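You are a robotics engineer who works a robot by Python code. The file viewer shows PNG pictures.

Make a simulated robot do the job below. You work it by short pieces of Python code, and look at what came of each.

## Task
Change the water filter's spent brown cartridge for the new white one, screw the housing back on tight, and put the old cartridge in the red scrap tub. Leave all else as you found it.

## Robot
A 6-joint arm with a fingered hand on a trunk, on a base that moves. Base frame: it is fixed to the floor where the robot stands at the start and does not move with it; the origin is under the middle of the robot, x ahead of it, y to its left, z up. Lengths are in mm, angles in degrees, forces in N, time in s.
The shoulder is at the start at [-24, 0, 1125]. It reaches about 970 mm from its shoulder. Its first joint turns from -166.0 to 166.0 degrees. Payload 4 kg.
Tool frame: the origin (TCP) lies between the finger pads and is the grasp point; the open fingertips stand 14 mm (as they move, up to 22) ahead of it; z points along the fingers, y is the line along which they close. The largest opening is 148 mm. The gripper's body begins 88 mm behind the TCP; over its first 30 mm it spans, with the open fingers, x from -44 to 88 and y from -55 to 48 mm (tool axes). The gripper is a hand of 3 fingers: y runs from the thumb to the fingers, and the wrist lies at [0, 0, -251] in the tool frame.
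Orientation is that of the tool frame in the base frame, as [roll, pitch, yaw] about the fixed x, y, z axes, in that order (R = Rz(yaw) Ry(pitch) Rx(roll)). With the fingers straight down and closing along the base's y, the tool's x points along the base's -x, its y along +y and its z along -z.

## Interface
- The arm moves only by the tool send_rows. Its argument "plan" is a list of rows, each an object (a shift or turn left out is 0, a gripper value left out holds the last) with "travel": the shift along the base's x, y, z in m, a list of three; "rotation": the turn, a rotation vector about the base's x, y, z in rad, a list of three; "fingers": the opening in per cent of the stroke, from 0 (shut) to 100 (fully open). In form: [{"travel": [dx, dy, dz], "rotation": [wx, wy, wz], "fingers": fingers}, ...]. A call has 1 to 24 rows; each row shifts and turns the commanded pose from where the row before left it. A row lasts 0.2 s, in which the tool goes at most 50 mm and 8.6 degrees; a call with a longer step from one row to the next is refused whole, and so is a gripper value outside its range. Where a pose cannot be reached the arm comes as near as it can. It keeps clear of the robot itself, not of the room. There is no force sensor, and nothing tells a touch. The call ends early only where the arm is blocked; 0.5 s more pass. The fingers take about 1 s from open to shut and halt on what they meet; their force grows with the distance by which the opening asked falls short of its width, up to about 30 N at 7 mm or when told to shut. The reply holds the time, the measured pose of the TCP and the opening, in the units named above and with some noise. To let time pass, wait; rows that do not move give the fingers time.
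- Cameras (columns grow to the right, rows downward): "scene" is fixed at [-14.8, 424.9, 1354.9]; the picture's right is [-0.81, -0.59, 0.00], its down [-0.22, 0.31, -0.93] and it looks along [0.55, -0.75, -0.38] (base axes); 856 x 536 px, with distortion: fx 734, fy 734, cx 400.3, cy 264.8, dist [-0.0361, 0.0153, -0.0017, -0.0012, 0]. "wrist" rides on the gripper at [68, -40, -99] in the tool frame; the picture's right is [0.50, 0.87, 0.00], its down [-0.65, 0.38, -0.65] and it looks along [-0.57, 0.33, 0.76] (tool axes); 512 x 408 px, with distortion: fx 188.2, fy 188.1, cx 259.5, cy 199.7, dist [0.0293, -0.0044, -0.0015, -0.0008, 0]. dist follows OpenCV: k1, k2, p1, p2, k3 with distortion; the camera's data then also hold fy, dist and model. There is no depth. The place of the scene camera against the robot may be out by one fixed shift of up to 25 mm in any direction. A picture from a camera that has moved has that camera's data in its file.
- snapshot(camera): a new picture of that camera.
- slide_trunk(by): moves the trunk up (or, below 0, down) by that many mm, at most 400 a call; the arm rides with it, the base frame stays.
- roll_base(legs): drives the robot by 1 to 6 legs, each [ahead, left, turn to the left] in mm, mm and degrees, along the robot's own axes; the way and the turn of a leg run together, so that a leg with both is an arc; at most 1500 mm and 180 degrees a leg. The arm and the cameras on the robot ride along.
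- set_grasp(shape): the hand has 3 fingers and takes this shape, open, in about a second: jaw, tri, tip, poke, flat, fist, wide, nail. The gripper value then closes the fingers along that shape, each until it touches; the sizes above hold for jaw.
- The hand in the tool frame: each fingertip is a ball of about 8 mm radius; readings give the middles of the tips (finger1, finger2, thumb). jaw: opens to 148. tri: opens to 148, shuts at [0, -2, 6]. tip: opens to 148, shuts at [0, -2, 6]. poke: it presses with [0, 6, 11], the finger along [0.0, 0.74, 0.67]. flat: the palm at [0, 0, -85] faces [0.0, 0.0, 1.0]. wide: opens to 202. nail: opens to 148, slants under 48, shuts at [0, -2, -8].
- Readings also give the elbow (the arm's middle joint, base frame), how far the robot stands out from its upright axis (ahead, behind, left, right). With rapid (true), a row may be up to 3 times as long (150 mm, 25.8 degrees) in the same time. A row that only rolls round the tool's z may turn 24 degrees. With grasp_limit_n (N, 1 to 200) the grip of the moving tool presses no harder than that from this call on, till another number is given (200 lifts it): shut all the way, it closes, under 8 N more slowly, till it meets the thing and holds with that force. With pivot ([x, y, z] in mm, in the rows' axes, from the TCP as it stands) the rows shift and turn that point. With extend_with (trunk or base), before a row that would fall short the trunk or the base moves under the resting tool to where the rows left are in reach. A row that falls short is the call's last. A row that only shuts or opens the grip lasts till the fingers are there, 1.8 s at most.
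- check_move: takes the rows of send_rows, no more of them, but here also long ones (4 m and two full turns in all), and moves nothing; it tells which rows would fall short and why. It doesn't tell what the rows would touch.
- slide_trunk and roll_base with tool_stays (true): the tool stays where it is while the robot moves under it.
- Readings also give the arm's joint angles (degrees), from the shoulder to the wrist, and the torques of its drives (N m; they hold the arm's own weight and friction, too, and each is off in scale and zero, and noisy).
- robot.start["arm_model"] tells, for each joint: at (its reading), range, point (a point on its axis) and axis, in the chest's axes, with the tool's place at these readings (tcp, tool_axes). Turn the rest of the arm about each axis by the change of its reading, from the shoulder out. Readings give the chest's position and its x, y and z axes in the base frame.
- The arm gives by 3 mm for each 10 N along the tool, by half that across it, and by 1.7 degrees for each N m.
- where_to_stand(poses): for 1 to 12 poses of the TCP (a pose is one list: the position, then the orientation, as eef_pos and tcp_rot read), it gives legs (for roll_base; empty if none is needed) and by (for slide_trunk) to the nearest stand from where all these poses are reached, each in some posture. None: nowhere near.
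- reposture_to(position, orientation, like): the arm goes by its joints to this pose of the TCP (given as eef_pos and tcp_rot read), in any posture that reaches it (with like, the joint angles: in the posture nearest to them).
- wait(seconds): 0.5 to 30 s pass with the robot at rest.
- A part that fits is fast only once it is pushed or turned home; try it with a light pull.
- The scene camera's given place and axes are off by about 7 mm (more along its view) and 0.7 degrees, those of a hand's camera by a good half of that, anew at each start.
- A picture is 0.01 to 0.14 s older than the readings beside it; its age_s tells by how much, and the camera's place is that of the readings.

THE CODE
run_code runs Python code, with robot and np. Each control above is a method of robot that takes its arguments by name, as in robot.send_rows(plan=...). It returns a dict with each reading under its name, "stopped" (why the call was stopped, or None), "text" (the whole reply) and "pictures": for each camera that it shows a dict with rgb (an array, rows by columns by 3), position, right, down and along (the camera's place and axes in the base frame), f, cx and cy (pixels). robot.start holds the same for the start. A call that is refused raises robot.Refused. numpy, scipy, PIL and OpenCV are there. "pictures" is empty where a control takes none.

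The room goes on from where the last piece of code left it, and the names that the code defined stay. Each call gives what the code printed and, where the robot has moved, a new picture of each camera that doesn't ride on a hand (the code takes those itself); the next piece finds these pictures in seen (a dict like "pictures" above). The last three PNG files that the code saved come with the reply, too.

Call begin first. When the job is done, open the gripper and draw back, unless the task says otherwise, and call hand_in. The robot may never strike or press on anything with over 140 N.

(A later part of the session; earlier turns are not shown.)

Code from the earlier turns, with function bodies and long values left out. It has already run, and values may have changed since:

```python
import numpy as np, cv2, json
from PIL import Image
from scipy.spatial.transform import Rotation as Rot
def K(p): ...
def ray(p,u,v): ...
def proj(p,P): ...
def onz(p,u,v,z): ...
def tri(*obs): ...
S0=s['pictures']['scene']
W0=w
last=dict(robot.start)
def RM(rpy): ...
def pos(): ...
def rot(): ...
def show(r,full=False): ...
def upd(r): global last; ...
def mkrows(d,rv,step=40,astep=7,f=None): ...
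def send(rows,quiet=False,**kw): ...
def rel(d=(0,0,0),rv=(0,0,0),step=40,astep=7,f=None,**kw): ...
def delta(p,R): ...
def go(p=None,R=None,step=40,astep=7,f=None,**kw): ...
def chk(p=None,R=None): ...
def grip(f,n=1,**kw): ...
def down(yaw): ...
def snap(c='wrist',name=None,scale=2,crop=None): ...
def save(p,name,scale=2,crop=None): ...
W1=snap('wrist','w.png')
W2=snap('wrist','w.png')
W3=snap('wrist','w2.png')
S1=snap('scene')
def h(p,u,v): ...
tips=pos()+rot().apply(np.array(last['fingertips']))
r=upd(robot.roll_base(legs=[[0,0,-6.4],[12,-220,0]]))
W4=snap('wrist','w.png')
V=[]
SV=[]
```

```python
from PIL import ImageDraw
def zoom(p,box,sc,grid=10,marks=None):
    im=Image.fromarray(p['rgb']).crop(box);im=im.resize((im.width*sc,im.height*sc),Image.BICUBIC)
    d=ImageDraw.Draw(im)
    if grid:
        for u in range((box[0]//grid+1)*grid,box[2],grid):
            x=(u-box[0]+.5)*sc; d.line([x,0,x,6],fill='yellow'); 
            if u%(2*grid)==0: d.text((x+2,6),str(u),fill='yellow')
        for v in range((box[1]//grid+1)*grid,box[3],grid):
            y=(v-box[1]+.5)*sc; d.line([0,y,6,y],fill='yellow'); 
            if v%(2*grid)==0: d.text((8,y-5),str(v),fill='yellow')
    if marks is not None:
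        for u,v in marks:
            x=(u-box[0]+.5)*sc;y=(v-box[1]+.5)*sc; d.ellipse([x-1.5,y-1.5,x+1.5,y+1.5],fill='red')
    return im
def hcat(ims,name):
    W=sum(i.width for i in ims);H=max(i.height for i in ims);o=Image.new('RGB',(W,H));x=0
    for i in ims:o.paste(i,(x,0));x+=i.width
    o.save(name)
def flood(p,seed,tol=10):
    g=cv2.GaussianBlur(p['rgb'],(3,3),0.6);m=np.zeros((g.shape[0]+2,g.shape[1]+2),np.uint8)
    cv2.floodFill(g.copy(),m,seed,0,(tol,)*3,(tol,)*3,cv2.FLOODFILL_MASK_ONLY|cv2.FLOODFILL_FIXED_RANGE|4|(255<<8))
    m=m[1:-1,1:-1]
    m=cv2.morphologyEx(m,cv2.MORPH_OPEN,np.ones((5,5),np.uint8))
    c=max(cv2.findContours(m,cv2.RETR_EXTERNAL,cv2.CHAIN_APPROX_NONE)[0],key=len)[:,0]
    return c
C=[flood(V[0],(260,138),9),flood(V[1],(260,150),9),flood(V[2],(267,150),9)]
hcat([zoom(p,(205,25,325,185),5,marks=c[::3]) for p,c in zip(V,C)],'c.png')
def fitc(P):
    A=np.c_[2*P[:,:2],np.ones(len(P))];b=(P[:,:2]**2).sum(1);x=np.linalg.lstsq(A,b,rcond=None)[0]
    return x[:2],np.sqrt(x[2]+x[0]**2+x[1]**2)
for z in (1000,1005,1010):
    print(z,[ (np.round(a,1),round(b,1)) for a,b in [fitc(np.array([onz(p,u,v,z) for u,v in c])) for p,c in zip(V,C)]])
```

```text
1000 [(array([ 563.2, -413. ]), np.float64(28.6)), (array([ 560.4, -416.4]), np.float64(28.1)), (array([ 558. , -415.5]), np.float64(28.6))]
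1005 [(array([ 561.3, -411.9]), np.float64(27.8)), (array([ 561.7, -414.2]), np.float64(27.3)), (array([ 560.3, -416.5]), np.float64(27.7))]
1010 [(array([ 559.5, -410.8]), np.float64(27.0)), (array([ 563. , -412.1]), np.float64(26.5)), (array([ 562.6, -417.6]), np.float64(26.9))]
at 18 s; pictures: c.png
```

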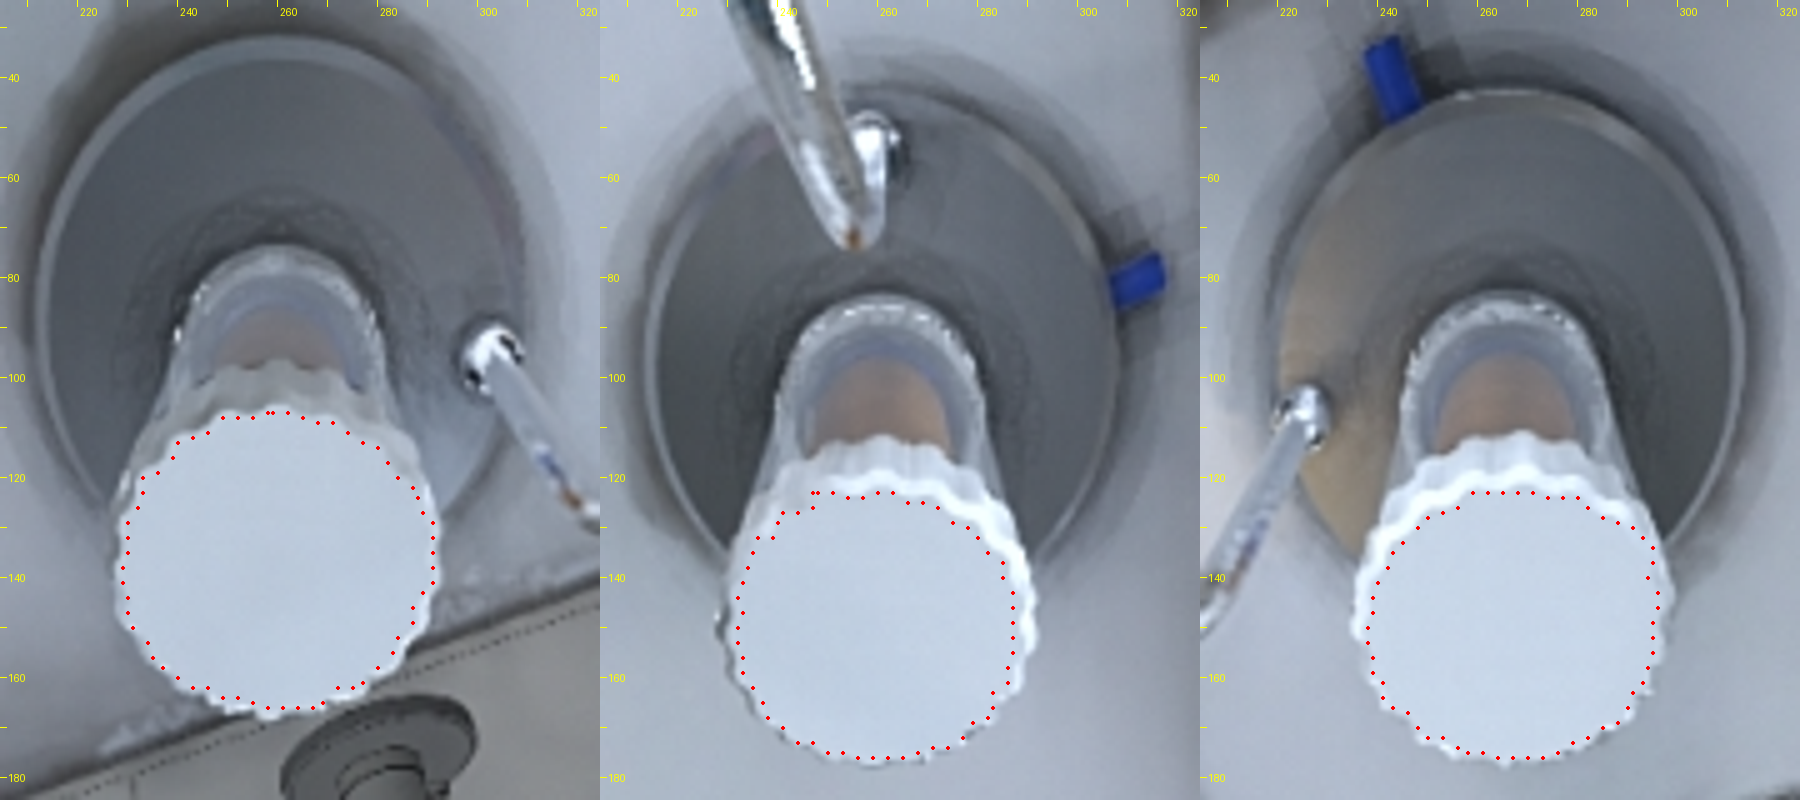

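```python
r=upd(robot.set_grasp(shape='tri')); print(r['fingertips'],r['width'])
go([560.5,-414,1060],down(-85))
for f in (70,55):
    r=grip(f,1); print(r['fingertips'])
go([560.5,-414,1035],down(-85))
go([560.5,-414,1035],down(-85))
V.append(snap('wrist','w.png'));SV.append((snap('scene','c.png',4,(320,90,520,360)),dict(last)))
print(last['text'])
```

```text
[[70.9, 41.0, 5.7], [-70.9, 40.6, 5.6], [-0.2, -82.0, 6.6]] 148.1
t 19.8 pos [560.8, -415.0, 1060.0] rot [179.7, -0.2, -85.3] w 148.1 stopped None
   q [12.8, 36.6, 0.0, 61.9, 1.5, 74.2, 155.9] tq [1.71, -24.29, -0.43, -6.15, -0.16, -0.04, 0.11]
t 21.6 pos [560.8, -415.2, 1060.2] rot [179.8, -0.2, -85.1] w 102.9 stopped None
   q [12.8, 36.6, 0.0, 61.9, 1.5, 74.2, 155.8] tq [1.85, -24.61, -0.23, -5.73, -0.1, -0.03, 0.11]
[[52.4, 29.1, 6.4], [-51.6, 30.3, 5.5], [-0.2, -59.4, 6.6]]
t 22.5 pos [560.8, -415.2, 1060.2] rot [179.8, -0.2, -85.1] w 81.9 stopped None
   q [12.8, 36.6, 0.0, 61.9, 1.5, 74.2, 155.8] tq [1.77, -24.17, -0.22, -5.91, -0.09, -0.05, 0.1]
[[41.6, 24.0, 5.9], [-42.3, 24.5, 5.7], [0.3, -48.4, 6.1]]
t 23.1 pos [560.8, -412.0, 1034.6] rot [179.7, -0.2, -85.1] w 81.9 stopped None
   q [12.5, 37.5, 0.0, 64.5, 1.5, 70.7, 155.9] tq [1.2, -24.0, -0.07, -5.62, -0.11, -0.09, 0.16]
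t 23.7 pos [561.0, -414.5, 1033.8] rot [-179.8, 0.1, -85.2] w 81.9 stopped None
   q [12.9, 37.3, 0.0, 64.8, 2.0, 70.4, 155.4] tq [1.82, -24.09, -0.35, -6.24, 0.0, 0.0, 0.07]
time: 23.7
eef_pos: [561.0, -414.5, 1033.8]
tcp_rot: [-179.8, 0.1, -85.2]
width: 81.9
shape: tri
fingertips: [[41.6, 24.0, 5.9], [-42.3, 24.5, 5.7], [0.3, -48.4, 6.1]]
joint angles: [12.9, 37.3, 0.0, 64.8, 2.0, 70.4, 155.4]
joint torques: [1.82, -24.09, -0.35, -6.24, 0.0, 0.0, 0.07]
elbow: [239.4, -304.9, 1364.3]
joints allow a turn about the tool's z of: [10.0, -320.0]
trunk travel left (down, up): [-275.0, 42.0]
robot x, y, heading: [-11.3, -215.8, -6.3]
stands out: [671.0, 278.0, 361.0, 260.0]
chest position: [-65.1, -212.0, 1129.9]
chest axes: [[0.9853, -0.1085, -0.1322], [0.1095, 0.994, 0.0], [0.1314, -0.0145, 0.9912]]
at 24 s; pictures: scene, w.png, c.png
```

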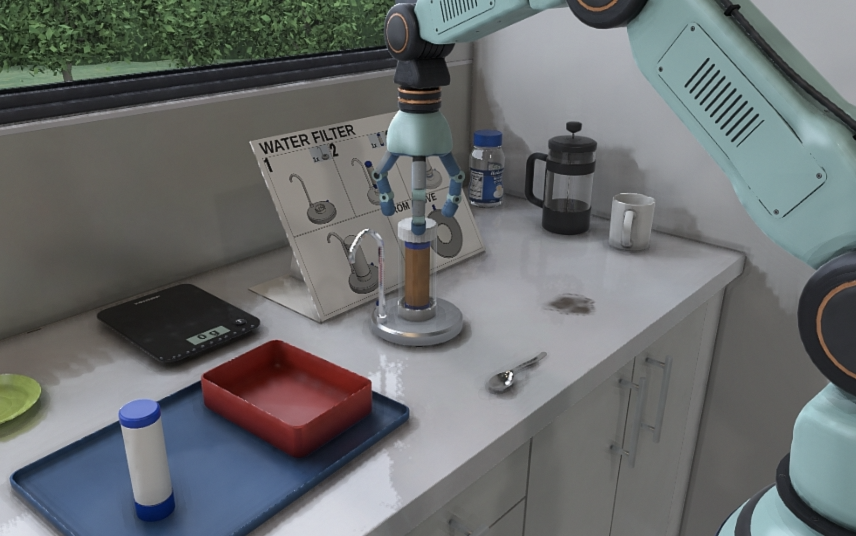

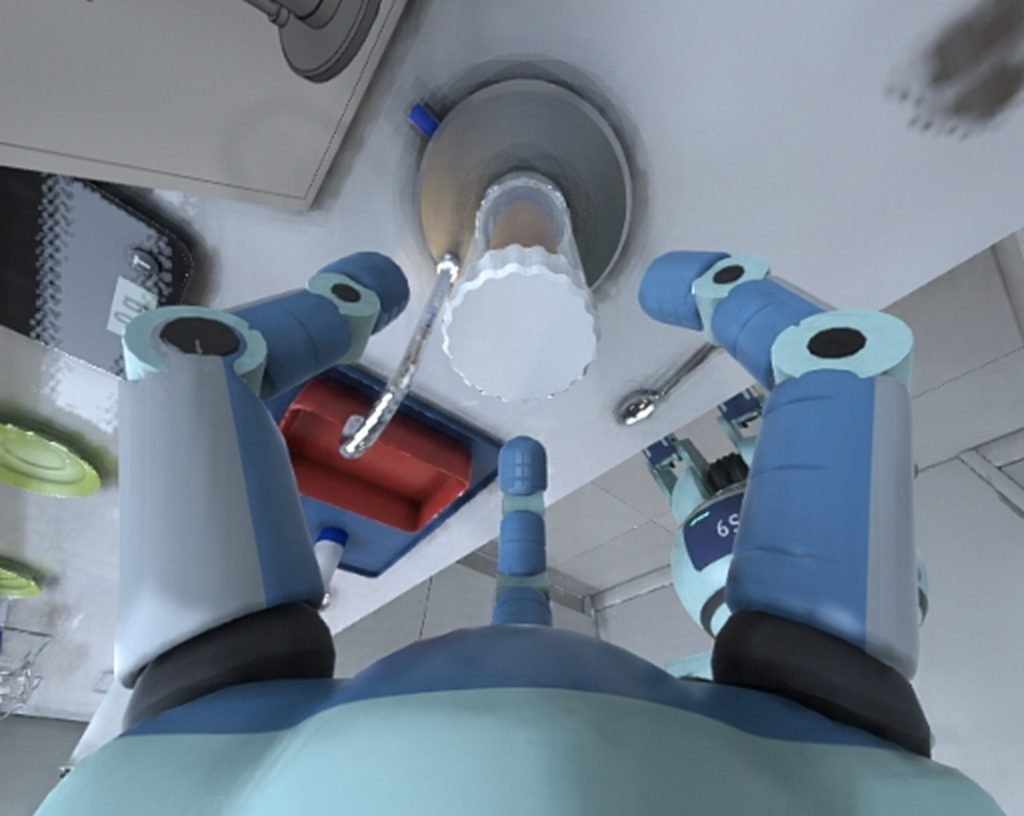

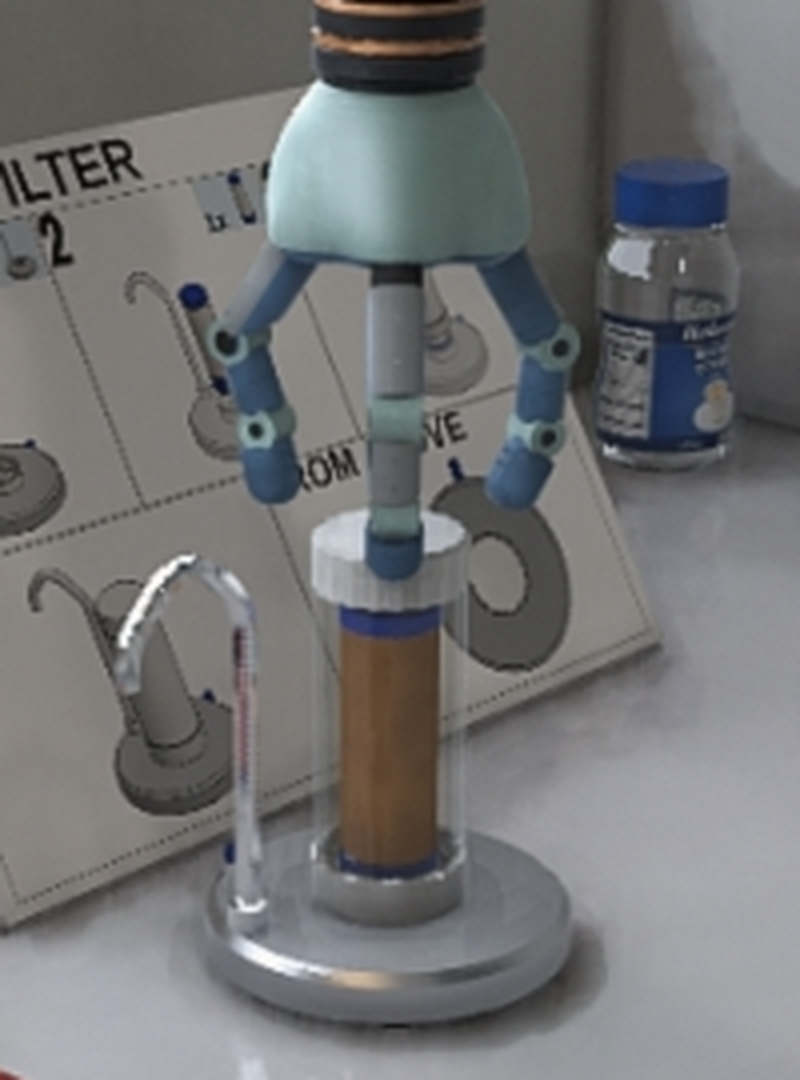

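```python
from scipy.optimize import least_squares
def tipsW(l): return np.array(l['eef_pos'])+RM(l['tcp_rot']).apply(np.array(l['fingertips']))
p,l=SV[-1]; T=tipsW(l); print(T.round(1)); print((proj(p,T)-[320,90]+.5)*4)
obs=np.array([[270,480],[515,483],[392,555]])/4+[320,90]-.5
pr=proj(p,T); idx=[int(np.argmin(np.linalg.norm(obs-q,axis=1))) for q in pr]; print(idx,(obs[idx]-pr))
def corr(p,x):
    q=dict(p);R=Rot.from_rotvec(x[3:6]);q['position']=p['position']+x[:3]
    for k in('right','down','along'): q[k]=R.apply(p[k])
    return q
P3=list(T)+[tips[0],tips[2]]; P2=list(obs[idx])+[np.array([182,815])/5+[460,0]-.5,np.array([670,760])/5+[460,0]-.5]
def res(x): return np.r_[(proj(corr(S0,x),np.array(P3))-np.array(P2)).ravel(),x[:3]/15,x[3:]/0.012]
xs=least_squares(res,np.zeros(6)).x; print(xs,res(xs).round(1))
SC=corr(S0,xs)
def z_at(p,u,v,xy):
    o,d=ray(p,u,v); t=((np.array(xy)-o[:2])@d[:2])/(d[:2]@d[:2]); return (o+t*d).round(1)
def c4(x,y): return (x/4+320-.5,y/4+90-.5)
ax=np.array([560.5,-414]); near=ax+29*np.array([-.566,.824])
print('top far/near', z_at(SC,*c4(390,530),ax))
print('cap low near',z_at(SC,*c4(390,612),near))
print('collar top near',z_at(SC,*c4(390,880),near),'collar low',z_at(SC,*c4(390,925),near))
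print('spout base',tri((V[0],302,95),(V[1],258,52),(V[2],224,107),(V[3],224,133)))
print('spout bend',z_at(SC,*c4(245,620),(580,-358)),'top',z_at(SC,*c4(190,555),(588,-335)))
print('nipple',tri((V[1],316,79),(V[2],240,33),(V[3],207,55)))
print('card corner',tri((V[0],337,137),(V[2],165,46),(V[3],154,105)))
```

```text
[[ 540.6 -458.  1027.7]
 [ 533.1 -374.4 1028.1]
 [ 609.3 -410.7 1027.9]]
[[520.49555284 453.98406369]
 [408.9307599  515.26381371]
 [295.54652755 451.593269  ]]
[1, 2, 0] [[-1.37388821  7.25398408]
 [-4.23268998  9.93404657]
 [-6.38663189  7.10168275]]
[-2.51801149e+00 -1.77449481e+01  9.66255227e+00  4.84050738e-03
 -4.41895873e-03  3.88750139e-03] [-2.5  0.5 -0.4 -1.3  2.   0.9  0.7 -0.1  0.2  0.  -0.2 -1.2  0.6  0.4
 -0.4  0.3]
top far/near [ 560.9 -413.7 1018.6]
cap low near [ 544.2 -390.1  997.9]
collar top near [ 543.9 -390.2  892.5] collar low [ 543.9 -390.2  874. ]
spout base (array([ 590.5, -356.3,  845. ]), [2.9, 2.7, 2.3, 3.2])
spout bend [ 582.7 -355.9  996.9] top [ 589.2 -334.  1026.2]
nipple (array([ 650.1, -428. ,  837.6]), [1.6, 1.0, 1.5])
card corner (array([ 691.4, -326. ,  828.3]), [4.7, 3.4, 1.7])
at 24 s; pictures: none, as the robot has not moved
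```

```python
Ws={'W0':W0,'W1':W1,'W2':W2,'W3':W3,'W4':W4,'V0':V[0],'V1':V[1],'V2':V[2],'V3':V[3],'S':S0}
def hh(u,v): return (u/2-.25,v/2-.25)
OB={
'cardL':{'V0':hh(674,274),'V2':hh(331,92),'V3':hh(308,210),'W4':hh(712,358),'S':(322,322)},
'cardR':{'W0':hh(88,357),'W2':hh(76,277),'W3':hh(421,444),'W4':hh(453,458),'V0':hh(301,410),'V1':hh(708,432),'S':(485,251)},
'spoon':{'W0':hh(395,296),'W1':hh(383,368),'W2':hh(392,95),'W3':hh(483,150),'W4':hh(486,195),'V1':hh(368,345),'V2':hh(651,369),'S':(546,354)},
'cap':{'W0':hh(331,521),'W1':hh(334,554),'W2':hh(354,412),'W3':hh(638,404),'W4':hh(643,413),'V0':(260,138.5),'V1':(259.5,150),'V2':(266.5,150),'V3':hh(520,337),'S':(417,222)},
}
def sheet(OB,name,hw=12,sc=7):
    rows=[]
    for n,o in OB.items():
        ims=[]
        for k,(u,v) in o.items():
            b=(int(u)-hw,int(v)-hw,int(u)+hw,int(v)+hw)
            im=zoom(Ws[k],b,sc,0,[(u,v)]);ImageDraw.Draw(im).text((2,2),f'{n} {k}',fill='yellow');ims.append(im)
        rows.append(ims)
    o=Image.new('RGB',(2*hw*sc*max(map(len,rows)),2*hw*sc*len(rows)))
    for i,ims in enumerate(rows):
        for j,im in enumerate(ims): o.paste(im,(j*2*hw*sc,i*2*hw*sc))
    o.save(name)
sheet({k:OB[k] for k in('cardL','cardR','spoon')},'c.png',12,8)
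sheet({'cap':OB['cap']},'d.png',24,4)
```

```text
at 24 s; pictures: c.png, d.png
```

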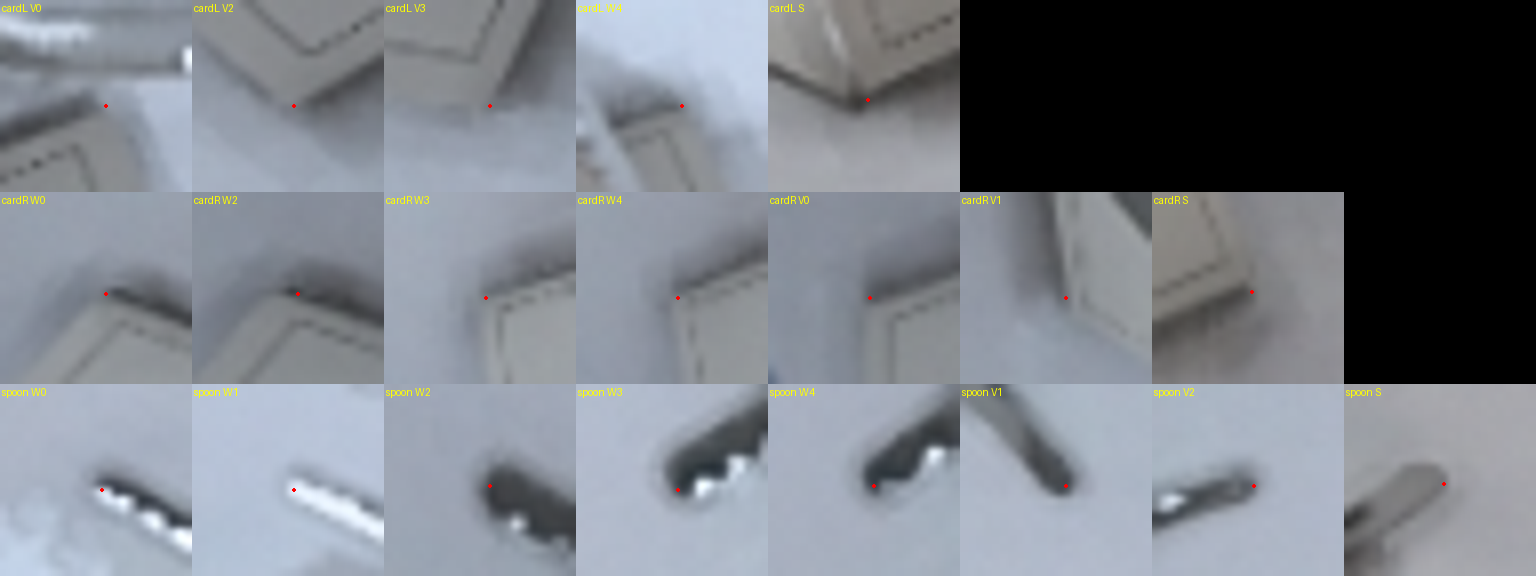

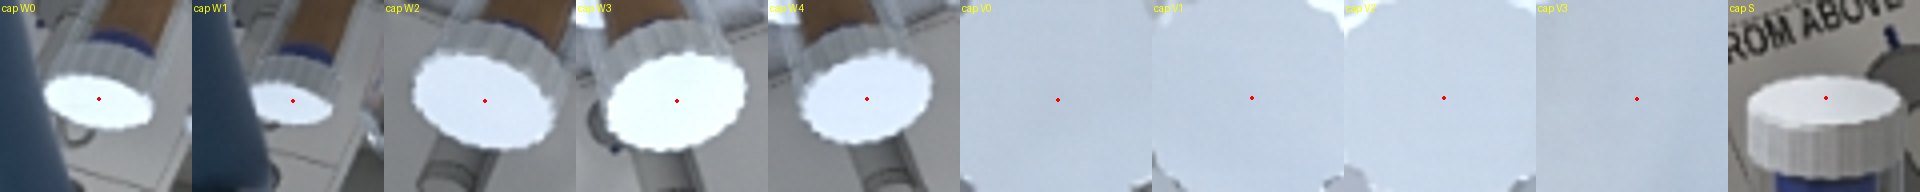

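```python
OB2={
'cL':{'V0':(333.1,141.75),'V2':(167.25,39.25),'V3':(151.75,99.0),'W4':(353.5,182),'S':(324.25,315.4)},
'cR':{'W0':(45.75,181.75),'W2':(37.5,141.5),'W3':(211.9,223.25),'W4':(227.5,229.75),'V0':(152.75,207.25),'V1':(356,214.75),'S':(481.25,247.25)},
'spoon':{'W0':(196.8,146.8),'W1':(190.8,183),'W2':(195,46.5),'W3':(240.3,74.5),'W4':(242,97),'V1':(184.3,173),'V2':(325.3,184),'S':(545.5,353)},
'cap':{k:OB['cap'][k] for k in('W0','W1','W2','W3','W4','S')},
}
C.append(flood(V[3],(260,168),9))
def wcorr(p,x):
    M=np.array([p['right'],p['down'],p['along']]).T
    q=dict(p);q['position']=p['position']+M@x[:3]
    M2=M@Rot.from_rotvec(x[3:6]).as_matrix()
    q['right'],q['down'],q['along']=M2.T
    return q
def onzs(p,c,z):
    x=cv2.undistortPoints(np.array(c,float).reshape(-1,1,2),K(p),np.array(p['dist'],float))[:,0]
    d=x[:,:1]*p['right']+x[:,1:]*p['down']+p['along']; return p['position']+d*((z-p['position'][2])/d[:,2:])
names=list(OB2)
X0=np.array([tri(*[(Ws[k],*uv) for k,uv in OB2[n].items()])[0] for n in names])
def cam(k,x): return corr(S0,x[6:12]) if k=='S' else wcorr(Ws[k],x[:6])
def res(x,pr=False):
    r=[x[:3]/3,x[3:6]/0.006,x[6:9]/15,x[9:12]/0.01]
    X=x[12:12+3*len(names)].reshape(-1,3)
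    for n,P in zip(names,X):
        for k,uv in OB2[n].items():
            e=proj(cam(k,x),P)[0]-uv; r.append(e/0.6)
            if pr: print(n,k,e.round(1))
    P=X[names.index('cap')]
    for i,c in enumerate(C):
        cc,rr=fitc(onzs(cam(f'V{i}',x),c,P[2])); r.append((cc-P[:2])/0.6)
        if pr: print('V',i,(cc-P[:2]).round(1),rr)
    e=(proj(cam('S',x),np.array(P3))-np.array(P2)); r.append(e.ravel()/1.5)
    if pr: print(e.round(1))
    return np.concatenate(r)
sol=least_squares(res,np.r_[np.zeros(12),X0.ravel()],x_scale='jac');x=sol.x
res(x,True);print(x[:12].round(4));print(dict(zip(names,x[12:].reshape(-1,3).round(1))))
XW,XS=x[:6].copy(),x[6:12].copy()
```

```text
cL V0 [-0.5  0.3]
cL V2 [-0.4  0.6]
cL V3 [-0.2 -0.2]
cL W4 [-1.  -0.3]
cL S [-0.5 -0. ]
cR W0 [-0.1  0.7]
cR W2 [ 0.2 -0.7]
cR W3 [ 0.4 -0.4]
cR W4 [ 0.1 -0.8]
cR V0 [ 0.3 -0.5]
cR V1 [1.2 1.2]
cR S [0.5 0.1]
spoon W0 [ 0. -0.]
spoon W1 [0.7 0.4]
spoon W2 [-0.  -0.2]
spoon W3 [ 0.3 -0.6]
spoon W4 [-0.2 -0.4]
spoon V1 [0.8 0.3]
spoon V2 [ 0.1 -0.6]
spoon S [-0.2 -0.5]
cap W0 [0.2 0.5]
cap W1 [-1.   1.1]
cap W2 [-0.2 -0.5]
cap W3 [-1.  0.]
cap W4 [-0.9 -0.4]
cap S [0.  0.6]
V 0 [ 0.3 -0.4] 26.21433637226729
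V 1 [-1.2  0.3] 25.72483507905591
V 2 [ 0.1 -0.5] 26.129516608562362
V 3 [ 0.3 -0.6] 25.507163370803365
[[-2.7  0.3]
 [-0.1 -1.5]
 [ 2.   0.8]
 [ 1.8 -0.3]
 [ 0.5 -0.1]]
[-4.95200e-01  5.30360e+00  1.32500e+00 -2.20000e-03 -8.00000e-03
 -2.50000e-03  4.06460e+00 -1.18494e+01  9.14390e+00  3.10000e-03
 -3.00000e-03 -4.00000e-03]
{'cL': array([ 685.6, -341.7,  861.5]), 'cR': array([ 633.7, -736.5,  862.3]), 'spoon': array([ 362.3, -449.2,  851.7]), 'cap': array([ 561. , -413.8, 1017.4])}
at 24 s; pictures: none, as the robot has not moved
```

```python
def cw(p): return wcorr(p,XW)
def cs(p): return corr(p,XS)
SC=cs(S0)
print('spout base',tri((cw(V[0]),302,95),(cw(V[1]),258,52),(cw(V[2]),224,107),(cw(V[3]),224,133),(SC,382,316)))
print('spout tip',tri((cw(V[2]),163,160),(cw(V[3]),177,212),(SC,352,262)))
print('new top',tri((cw(W0),*hh(671,579)),(cw(W1),*hh(628,594)),(SC,139.5,409)))
print('cap low near',z_at(SC,*c4(390,612),near))
AX=np.array([561,-413.8])
def tipc(l=None):
    l=l or last; c,r=fitc(np.array(l['fingertips'])); z=np.mean(np.array(l['fingertips'])[:,2])
    W=np.array(l['eef_pos'])+RM(l['tcp_rot']).apply([c[0],c[1],z])
    print('   tips',l['fingertips'],'centre tool',c.round(1),'r',round(r,1),'world',W.round(1)); return W
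grip(52)
go([*AX,1010],down(-85),step=10)
r=grip(0,grasp_limit_n=6); tipc()
snap('wrist','w.png');snap('scene','c.png',4,(320,90,520,360));
```

```text
spout base (array([ 588.7, -361.5,  877.9]), [2.0, 3.1, 2.3, 1.8, 2.3])
spout tip (array([ 594.9, -302. ,  985.9]), [1.3, 1.4, 2.6])
new top (array([536.9,  82.4, 975.4]), [2.1, 1.9, 0.3])
cap low near [ 544.4 -389.9  997.6]
t 24.7 pos [561.0, -414.4, 1033.9] rot [-179.8, 0.2, -85.0] w 75.9 stopped None
   q [12.9, 37.3, 0.0, 64.8, 2.0, 70.4, 155.4] tq [1.73, -24.38, -0.28, -5.82, -0.04, -0.02, 0.13]
t 25.8 pos [561.1, -414.6, 1011.9] rot [-179.8, 0.2, -85.0] w 76.5 stopped None
   q [12.8, 38.3, 0.0, 66.8, 2.0, 67.4, 155.4] tq [2.46, -24.85, -0.42, -5.6, -0.04, -0.09, 0.1]
t 27.4 pos [561.3, -414.8, 1011.9] rot [-179.8, 0.2, -85.0] w 52.5 stopped None
   q [12.8, 38.3, 0.0, 66.7, 2.0, 67.3, 155.4] tq [2.13, -24.11, -0.2, -5.1, -0.06, 0.12, 0.11]
   tips [[30.5, 16.7, 5.9], [-30.6, 16.4, 6.6], [-0.2, -35.4, 5.9]] centre tool [ 0.  -0.4] r 35.0 world [ 561.8 -414.8 1005.8]
at 27 s; pictures: scene, w.png, c.png
```

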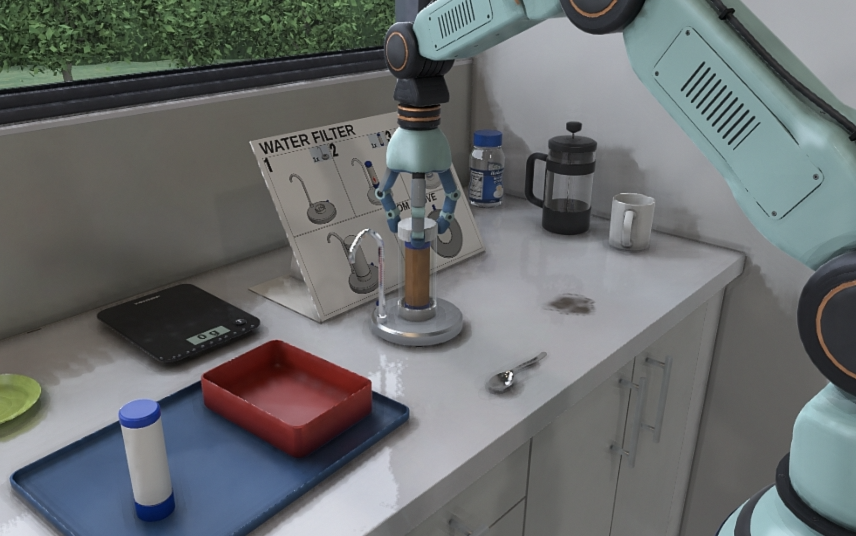

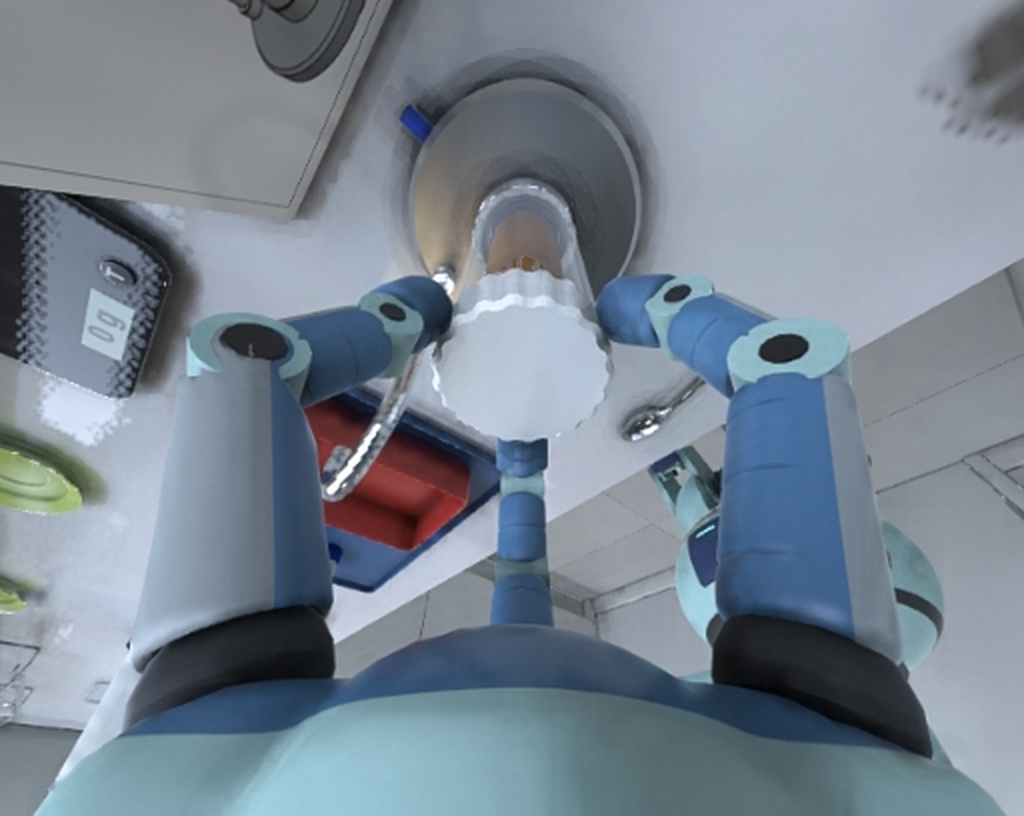

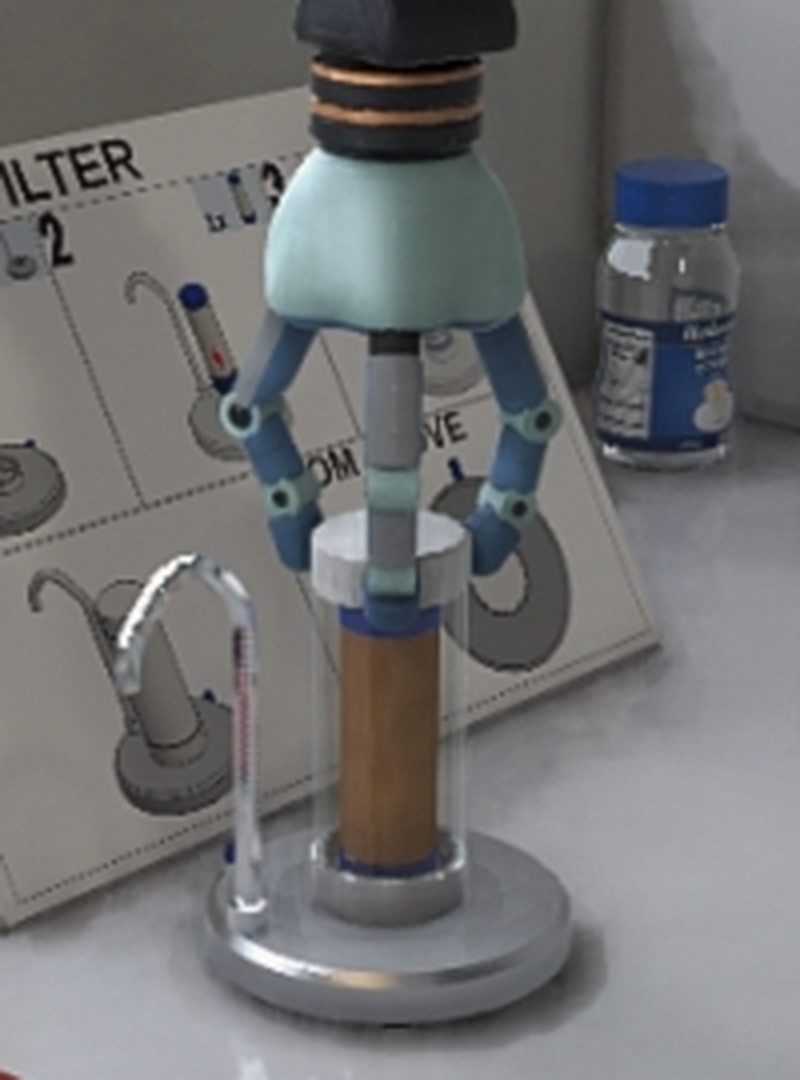

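```python
r=grip(0,2,grasp_limit_n=200); tipc()
G0=snap('wrist')
for i in range(3):
    r=rel((0,0,0.05),(0,0,8),astep=4); tipc()
G1=snap('wrist','w.png');snap('scene','c.png',4,(320,90,520,360));
hcat([zoom(G0,(190,20,330,240),4),zoom(G1,(190,20,330,240),4)],'d.png')
```

```text
t 28.1 pos [561.3, -414.5, 1009.7] rot [-179.8, 0.2, -85.0] w 52.4 stopped None
   q [12.8, 38.4, 0.0, 66.8, 2.0, 67.3, 155.4] tq [2.11, -24.99, -0.03, -5.9, -0.13, 0.36, 0.06]
   tips [[27.9, 16.5, 5.4], [-29.2, 16.0, 4.5], [0.7, -33.3, 5.6]] centre tool [-0.5 -0.3] r 33.0 world [ 561.6 -414.  1004.5]
t 28.8 pos [561.5, -415.1, 1011.2] rot [-179.8, 0.2, -77.7] w 52.4 stopped None
   q [12.9, 38.6, 0.0, 66.4, 2.1, 67.6, 147.8] tq [0.53, -25.45, -0.34, -6.16, 0.19, 0.38, -0.19]
   tips [[27.5, 17.9, 5.3], [-31.6, 15.0, 5.0], [0.7, -33.3, 5.6]] centre tool [-1.3  0.3] r 33.7 world [ 560.9 -413.9 1005.9]
t 29.6 pos [561.3, -415.0, 1011.2] rot [-179.9, 0.3, -69.6] w 52.5 stopped None
   q [12.9, 38.6, 0.0, 66.3, 2.2, 67.7, 139.6] tq [-0.44, -26.38, -0.35, -5.67, 0.15, 0.45, -0.11]
   tips [[28.0, 17.0, 5.1], [-30.2, 16.1, 4.3], [0.7, -33.3, 5.6]] centre tool [-0.8  0.1] r 33.4 world [ 560.9 -414.2 1006.2]
t 30.9 pos [561.2, -414.8, 1011.4] rot [-179.7, 0.2, -61.3] w 52.4 stopped None
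   q [12.8, 38.5, 0.0, 66.4, 2.1, 67.6, 131.5] tq [4.06, -28.25, -0.04, -6.73, -0.65, 0.06, -0.06]
   tips [[28.9, 16.5, 4.5], [-29.3, 16.5, 4.6], [0.7, -33.3, 5.6]] centre tool [-0.2  0.1] r 33.4 world [ 561.  -414.6 1006.5]
at 31 s; pictures: scene, w.png, c.png, d.png
```

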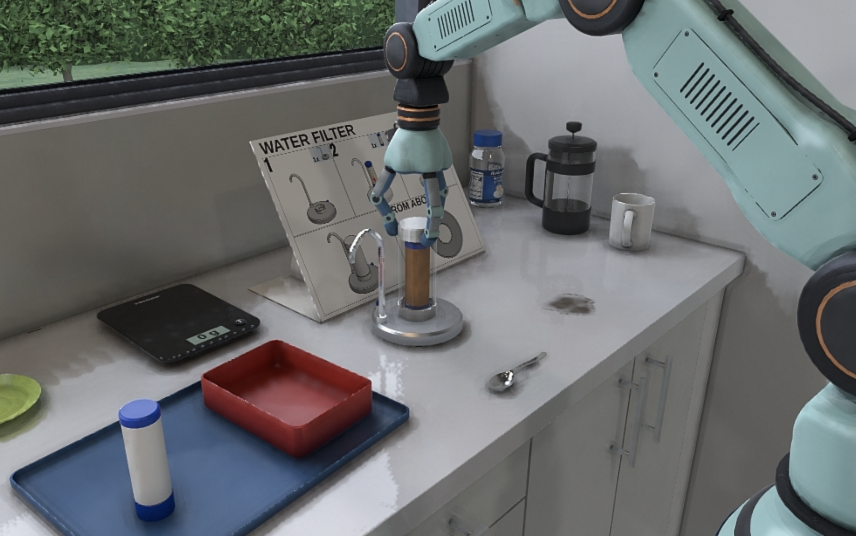

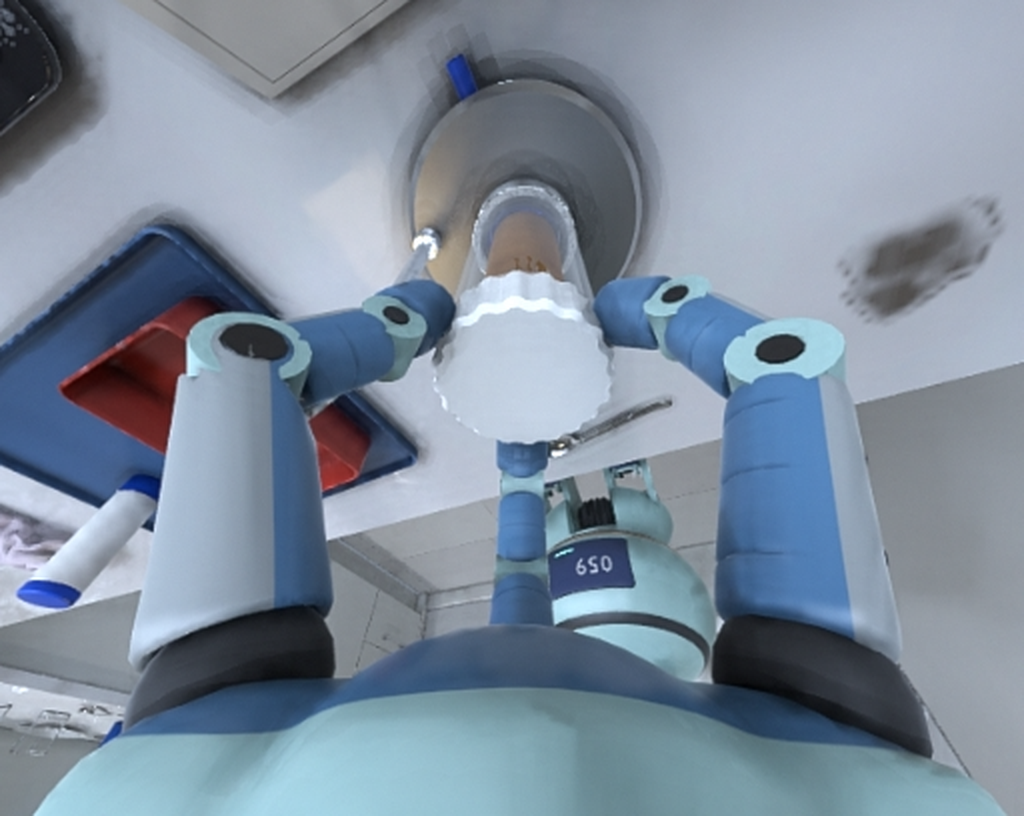

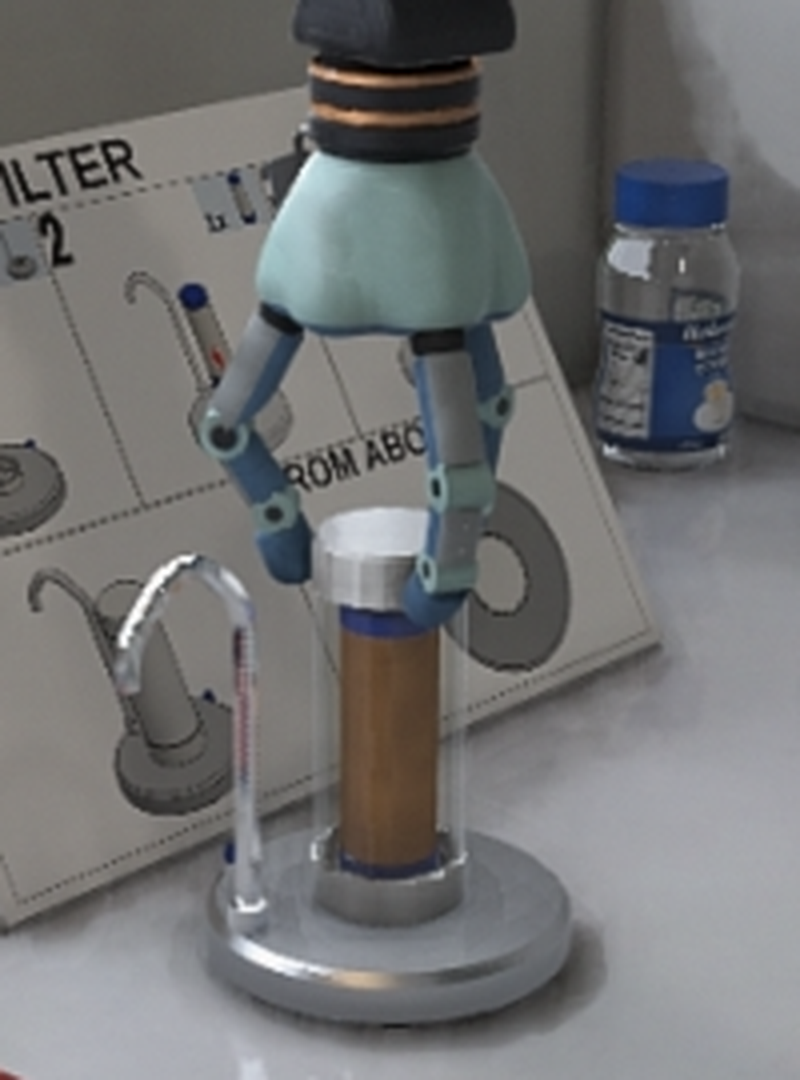

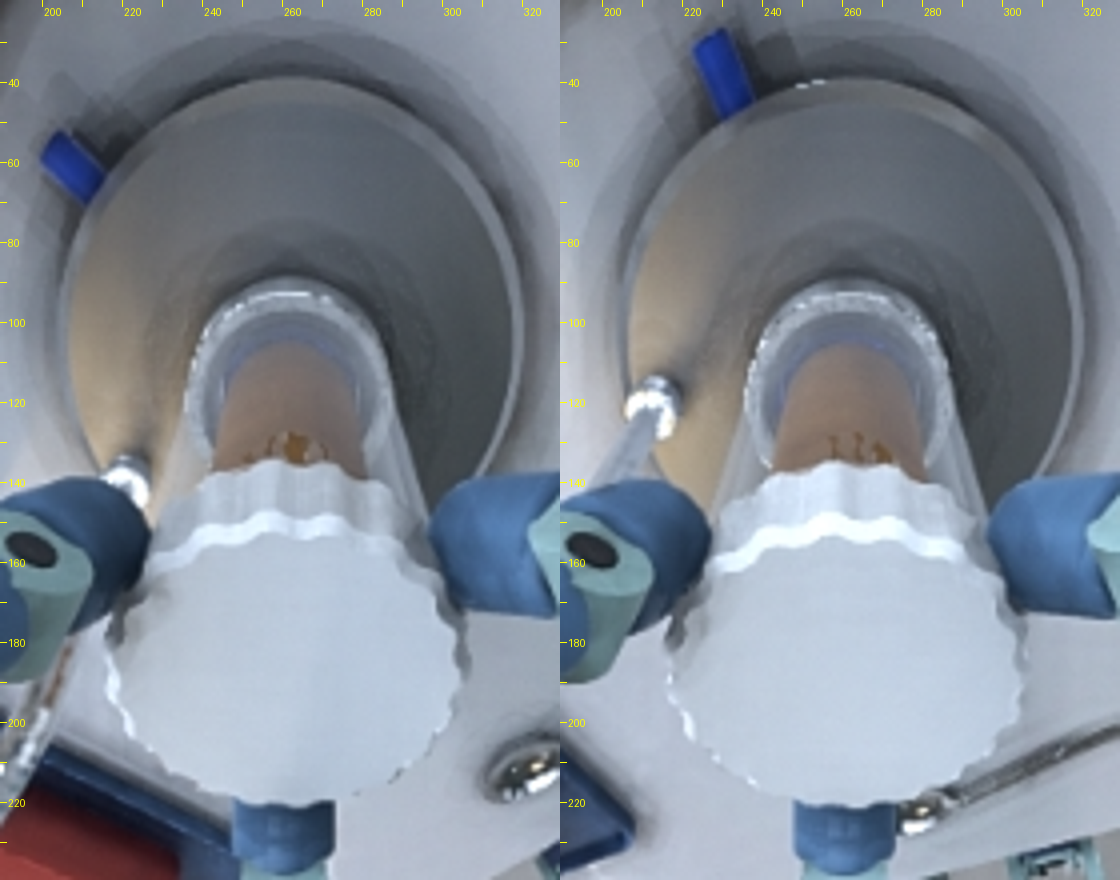

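```python
def log(r): 
    c,rr=fitc(np.array(r['fingertips']));z=np.mean(np.array(r['fingertips'])[:,2])
    print('pos',r['eef_pos'],'rot',r['tcp_rot'],'q7',r['joint angles'][6],'tq',r['joint torques'],'c',c.round(1),round(rr,1),round(z,1),r['stopped'])
for i in range(5):
    r=rel((0,0,0.25),(0,0,29),astep=7.5,quiet=True); log(r)
G2=snap('wrist','w.png');snap('scene','c.png',4,(320,90,520,360));
```

```text
pos [560.6, -413.6, 1010.1] rot [180.0, 0.2, -32.0] q7 102.4 tq [4.58, -28.7, -0.09, -7.23, -0.79, -0.01, 0.09] c [0.8 0.1] 33.4 5.6 None
pos [560.5, -413.7, 1010.2] rot [-179.9, 0.1, -3.2] q7 73.6 tq [4.14, -26.74, -0.17, -6.24, -0.72, 0.08, 0.08] c [ 0.4 -0.1] 33.2 5.5 None
pos [560.7, -413.8, 1010.5] rot [-179.9, 0.1, 26.2] q7 44.2 tq [4.37, -28.23, -0.26, -6.67, -0.84, 0.09, 0.05] c [-0.3  0.1] 33.4 5.6 None
pos [561.5, -413.8, 1012.8] rot [-180.0, 0.1, 55.0] q7 15.5 tq [2.56, -28.45, -0.03, -7.58, -0.21, -0.22, 0.05] c [-0.2 -0. ] 33.3 5.3 None
pos [561.3, -413.9, 1013.0] rot [180.0, 0.0, 84.0] q7 -13.6 tq [4.04, -28.57, -0.18, -7.1, -0.63, -0.04, 0.06] c [ 0.  -0.1] 33.2 5.4 None
at 37 s; pictures: scene, w.png, c.png
```

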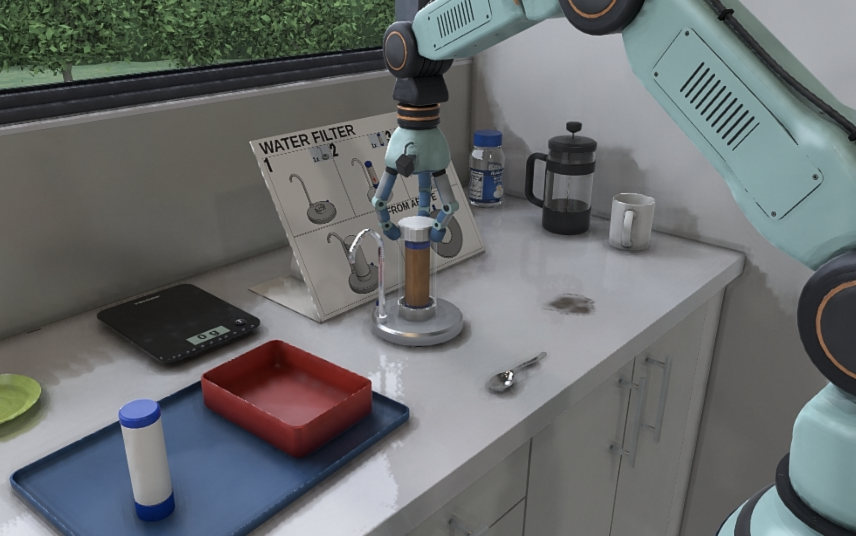

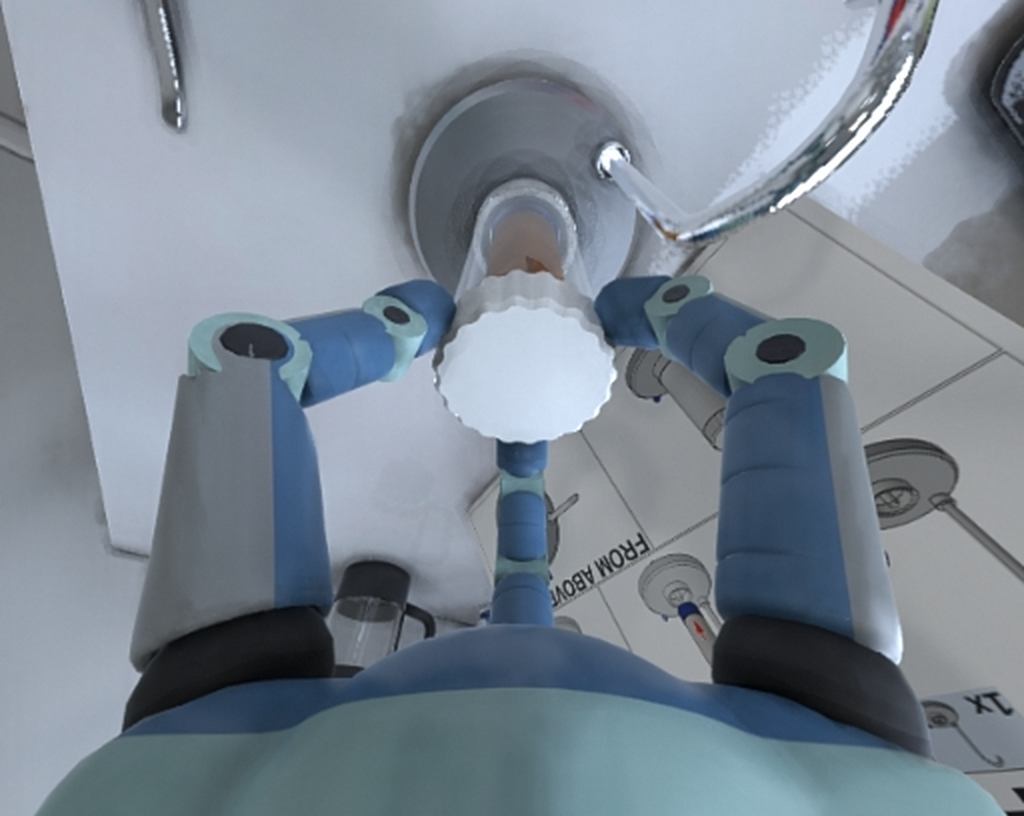

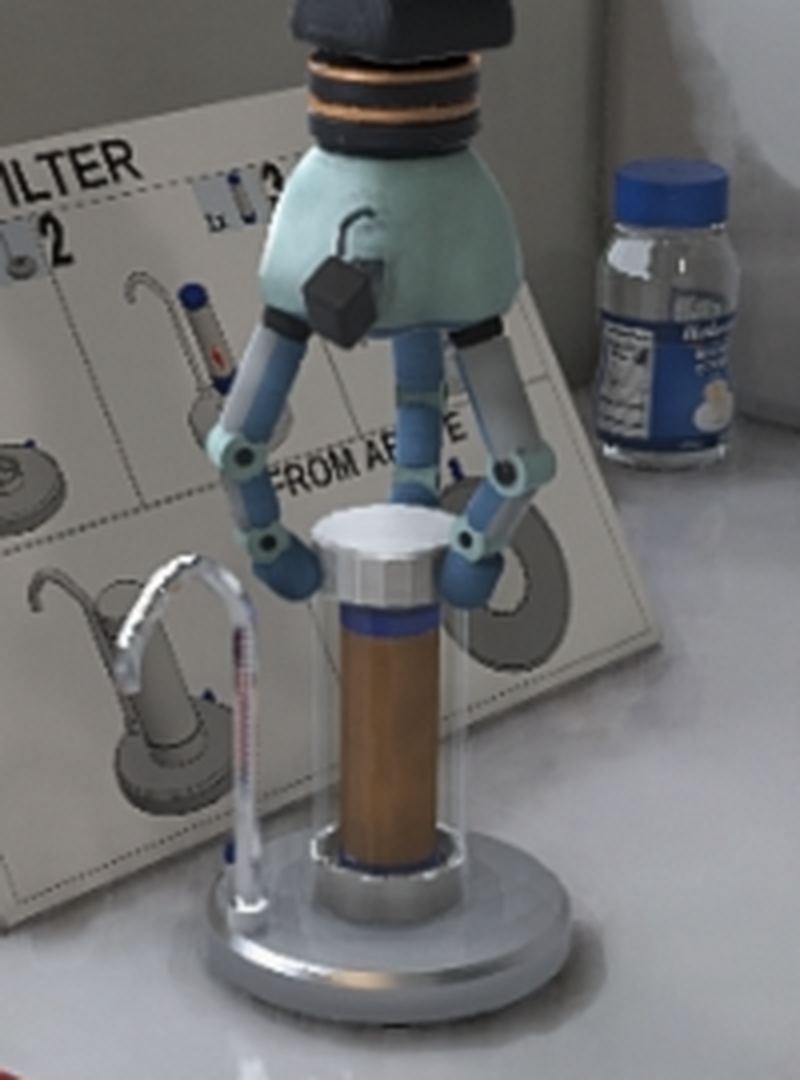

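```python
for i in range(5):
    r=rel((0,0,0.35),(0,0,29),astep=7.5,quiet=True); log(r)
a=snap('scene')
for i in range(2):
    r=rel((0,0,1.5),quiet=True); log(r)
b=snap('scene')
G2=snap('wrist','w.png')
hcat([zoom(p,(380,190,460,340),7) for p in (S0,a,b)],'c.png')
```

```text
pos [561.4, -413.9, 1013.3] rot [180.0, 0.1, 112.9] q7 -42.6 tq [2.22, -28.5, -0.27, -8.11, -0.16, -0.24, 0.04] c [ 0.  -0.1] 33.2 5.4 None
pos [561.3, -415.1, 1012.3] rot [180.0, -0.2, 142.2] q7 -71.8 tq [3.01, -29.05, -0.27, -7.15, -0.58, -0.12, 0.06] c [-0.2  0. ] 33.3 5.5 None
pos [561.4, -415.2, 1012.6] rot [179.9, -0.1, 170.9] q7 -100.5 tq [2.91, -29.07, -0.12, -7.44, -0.48, -0.22, 0.03] c [-0.2  0. ] 33.3 5.5 None
pos [562.2, -414.3, 1011.7] rot [179.9, -0.2, -160.0] q7 -129.7 tq [4.15, -29.82, -0.15, -7.97, -0.77, 0.11, 0.08] c [-0.2  0. ] 33.3 5.5 None
pos [562.3, -414.1, 1012.0] rot [179.9, -0.1, -130.9] q7 -158.7 tq [4.5, -29.68, -0.23, -7.95, -0.74, 0.09, 0.17] c [-0.2  0. ] 33.3 5.5 None
pos [562.3, -414.2, 1012.2] rot [179.9, -0.1, -130.9] q7 -158.7 tq [4.93, -31.61, -0.34, -8.9, -0.86, 0.03, 0.03] c [-0.2  0. ] 33.3 5.5 None
pos [560.4, -413.9, 1013.5] rot [179.8, -0.1, -130.9] q7 -158.7 tq [4.5, -34.68, -0.1, -9.88, -0.93, 0.08, 0.08] c [-0.2  0. ] 33.3 5.5 None
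at 43 s; pictures: scene, w.png, c.png
```

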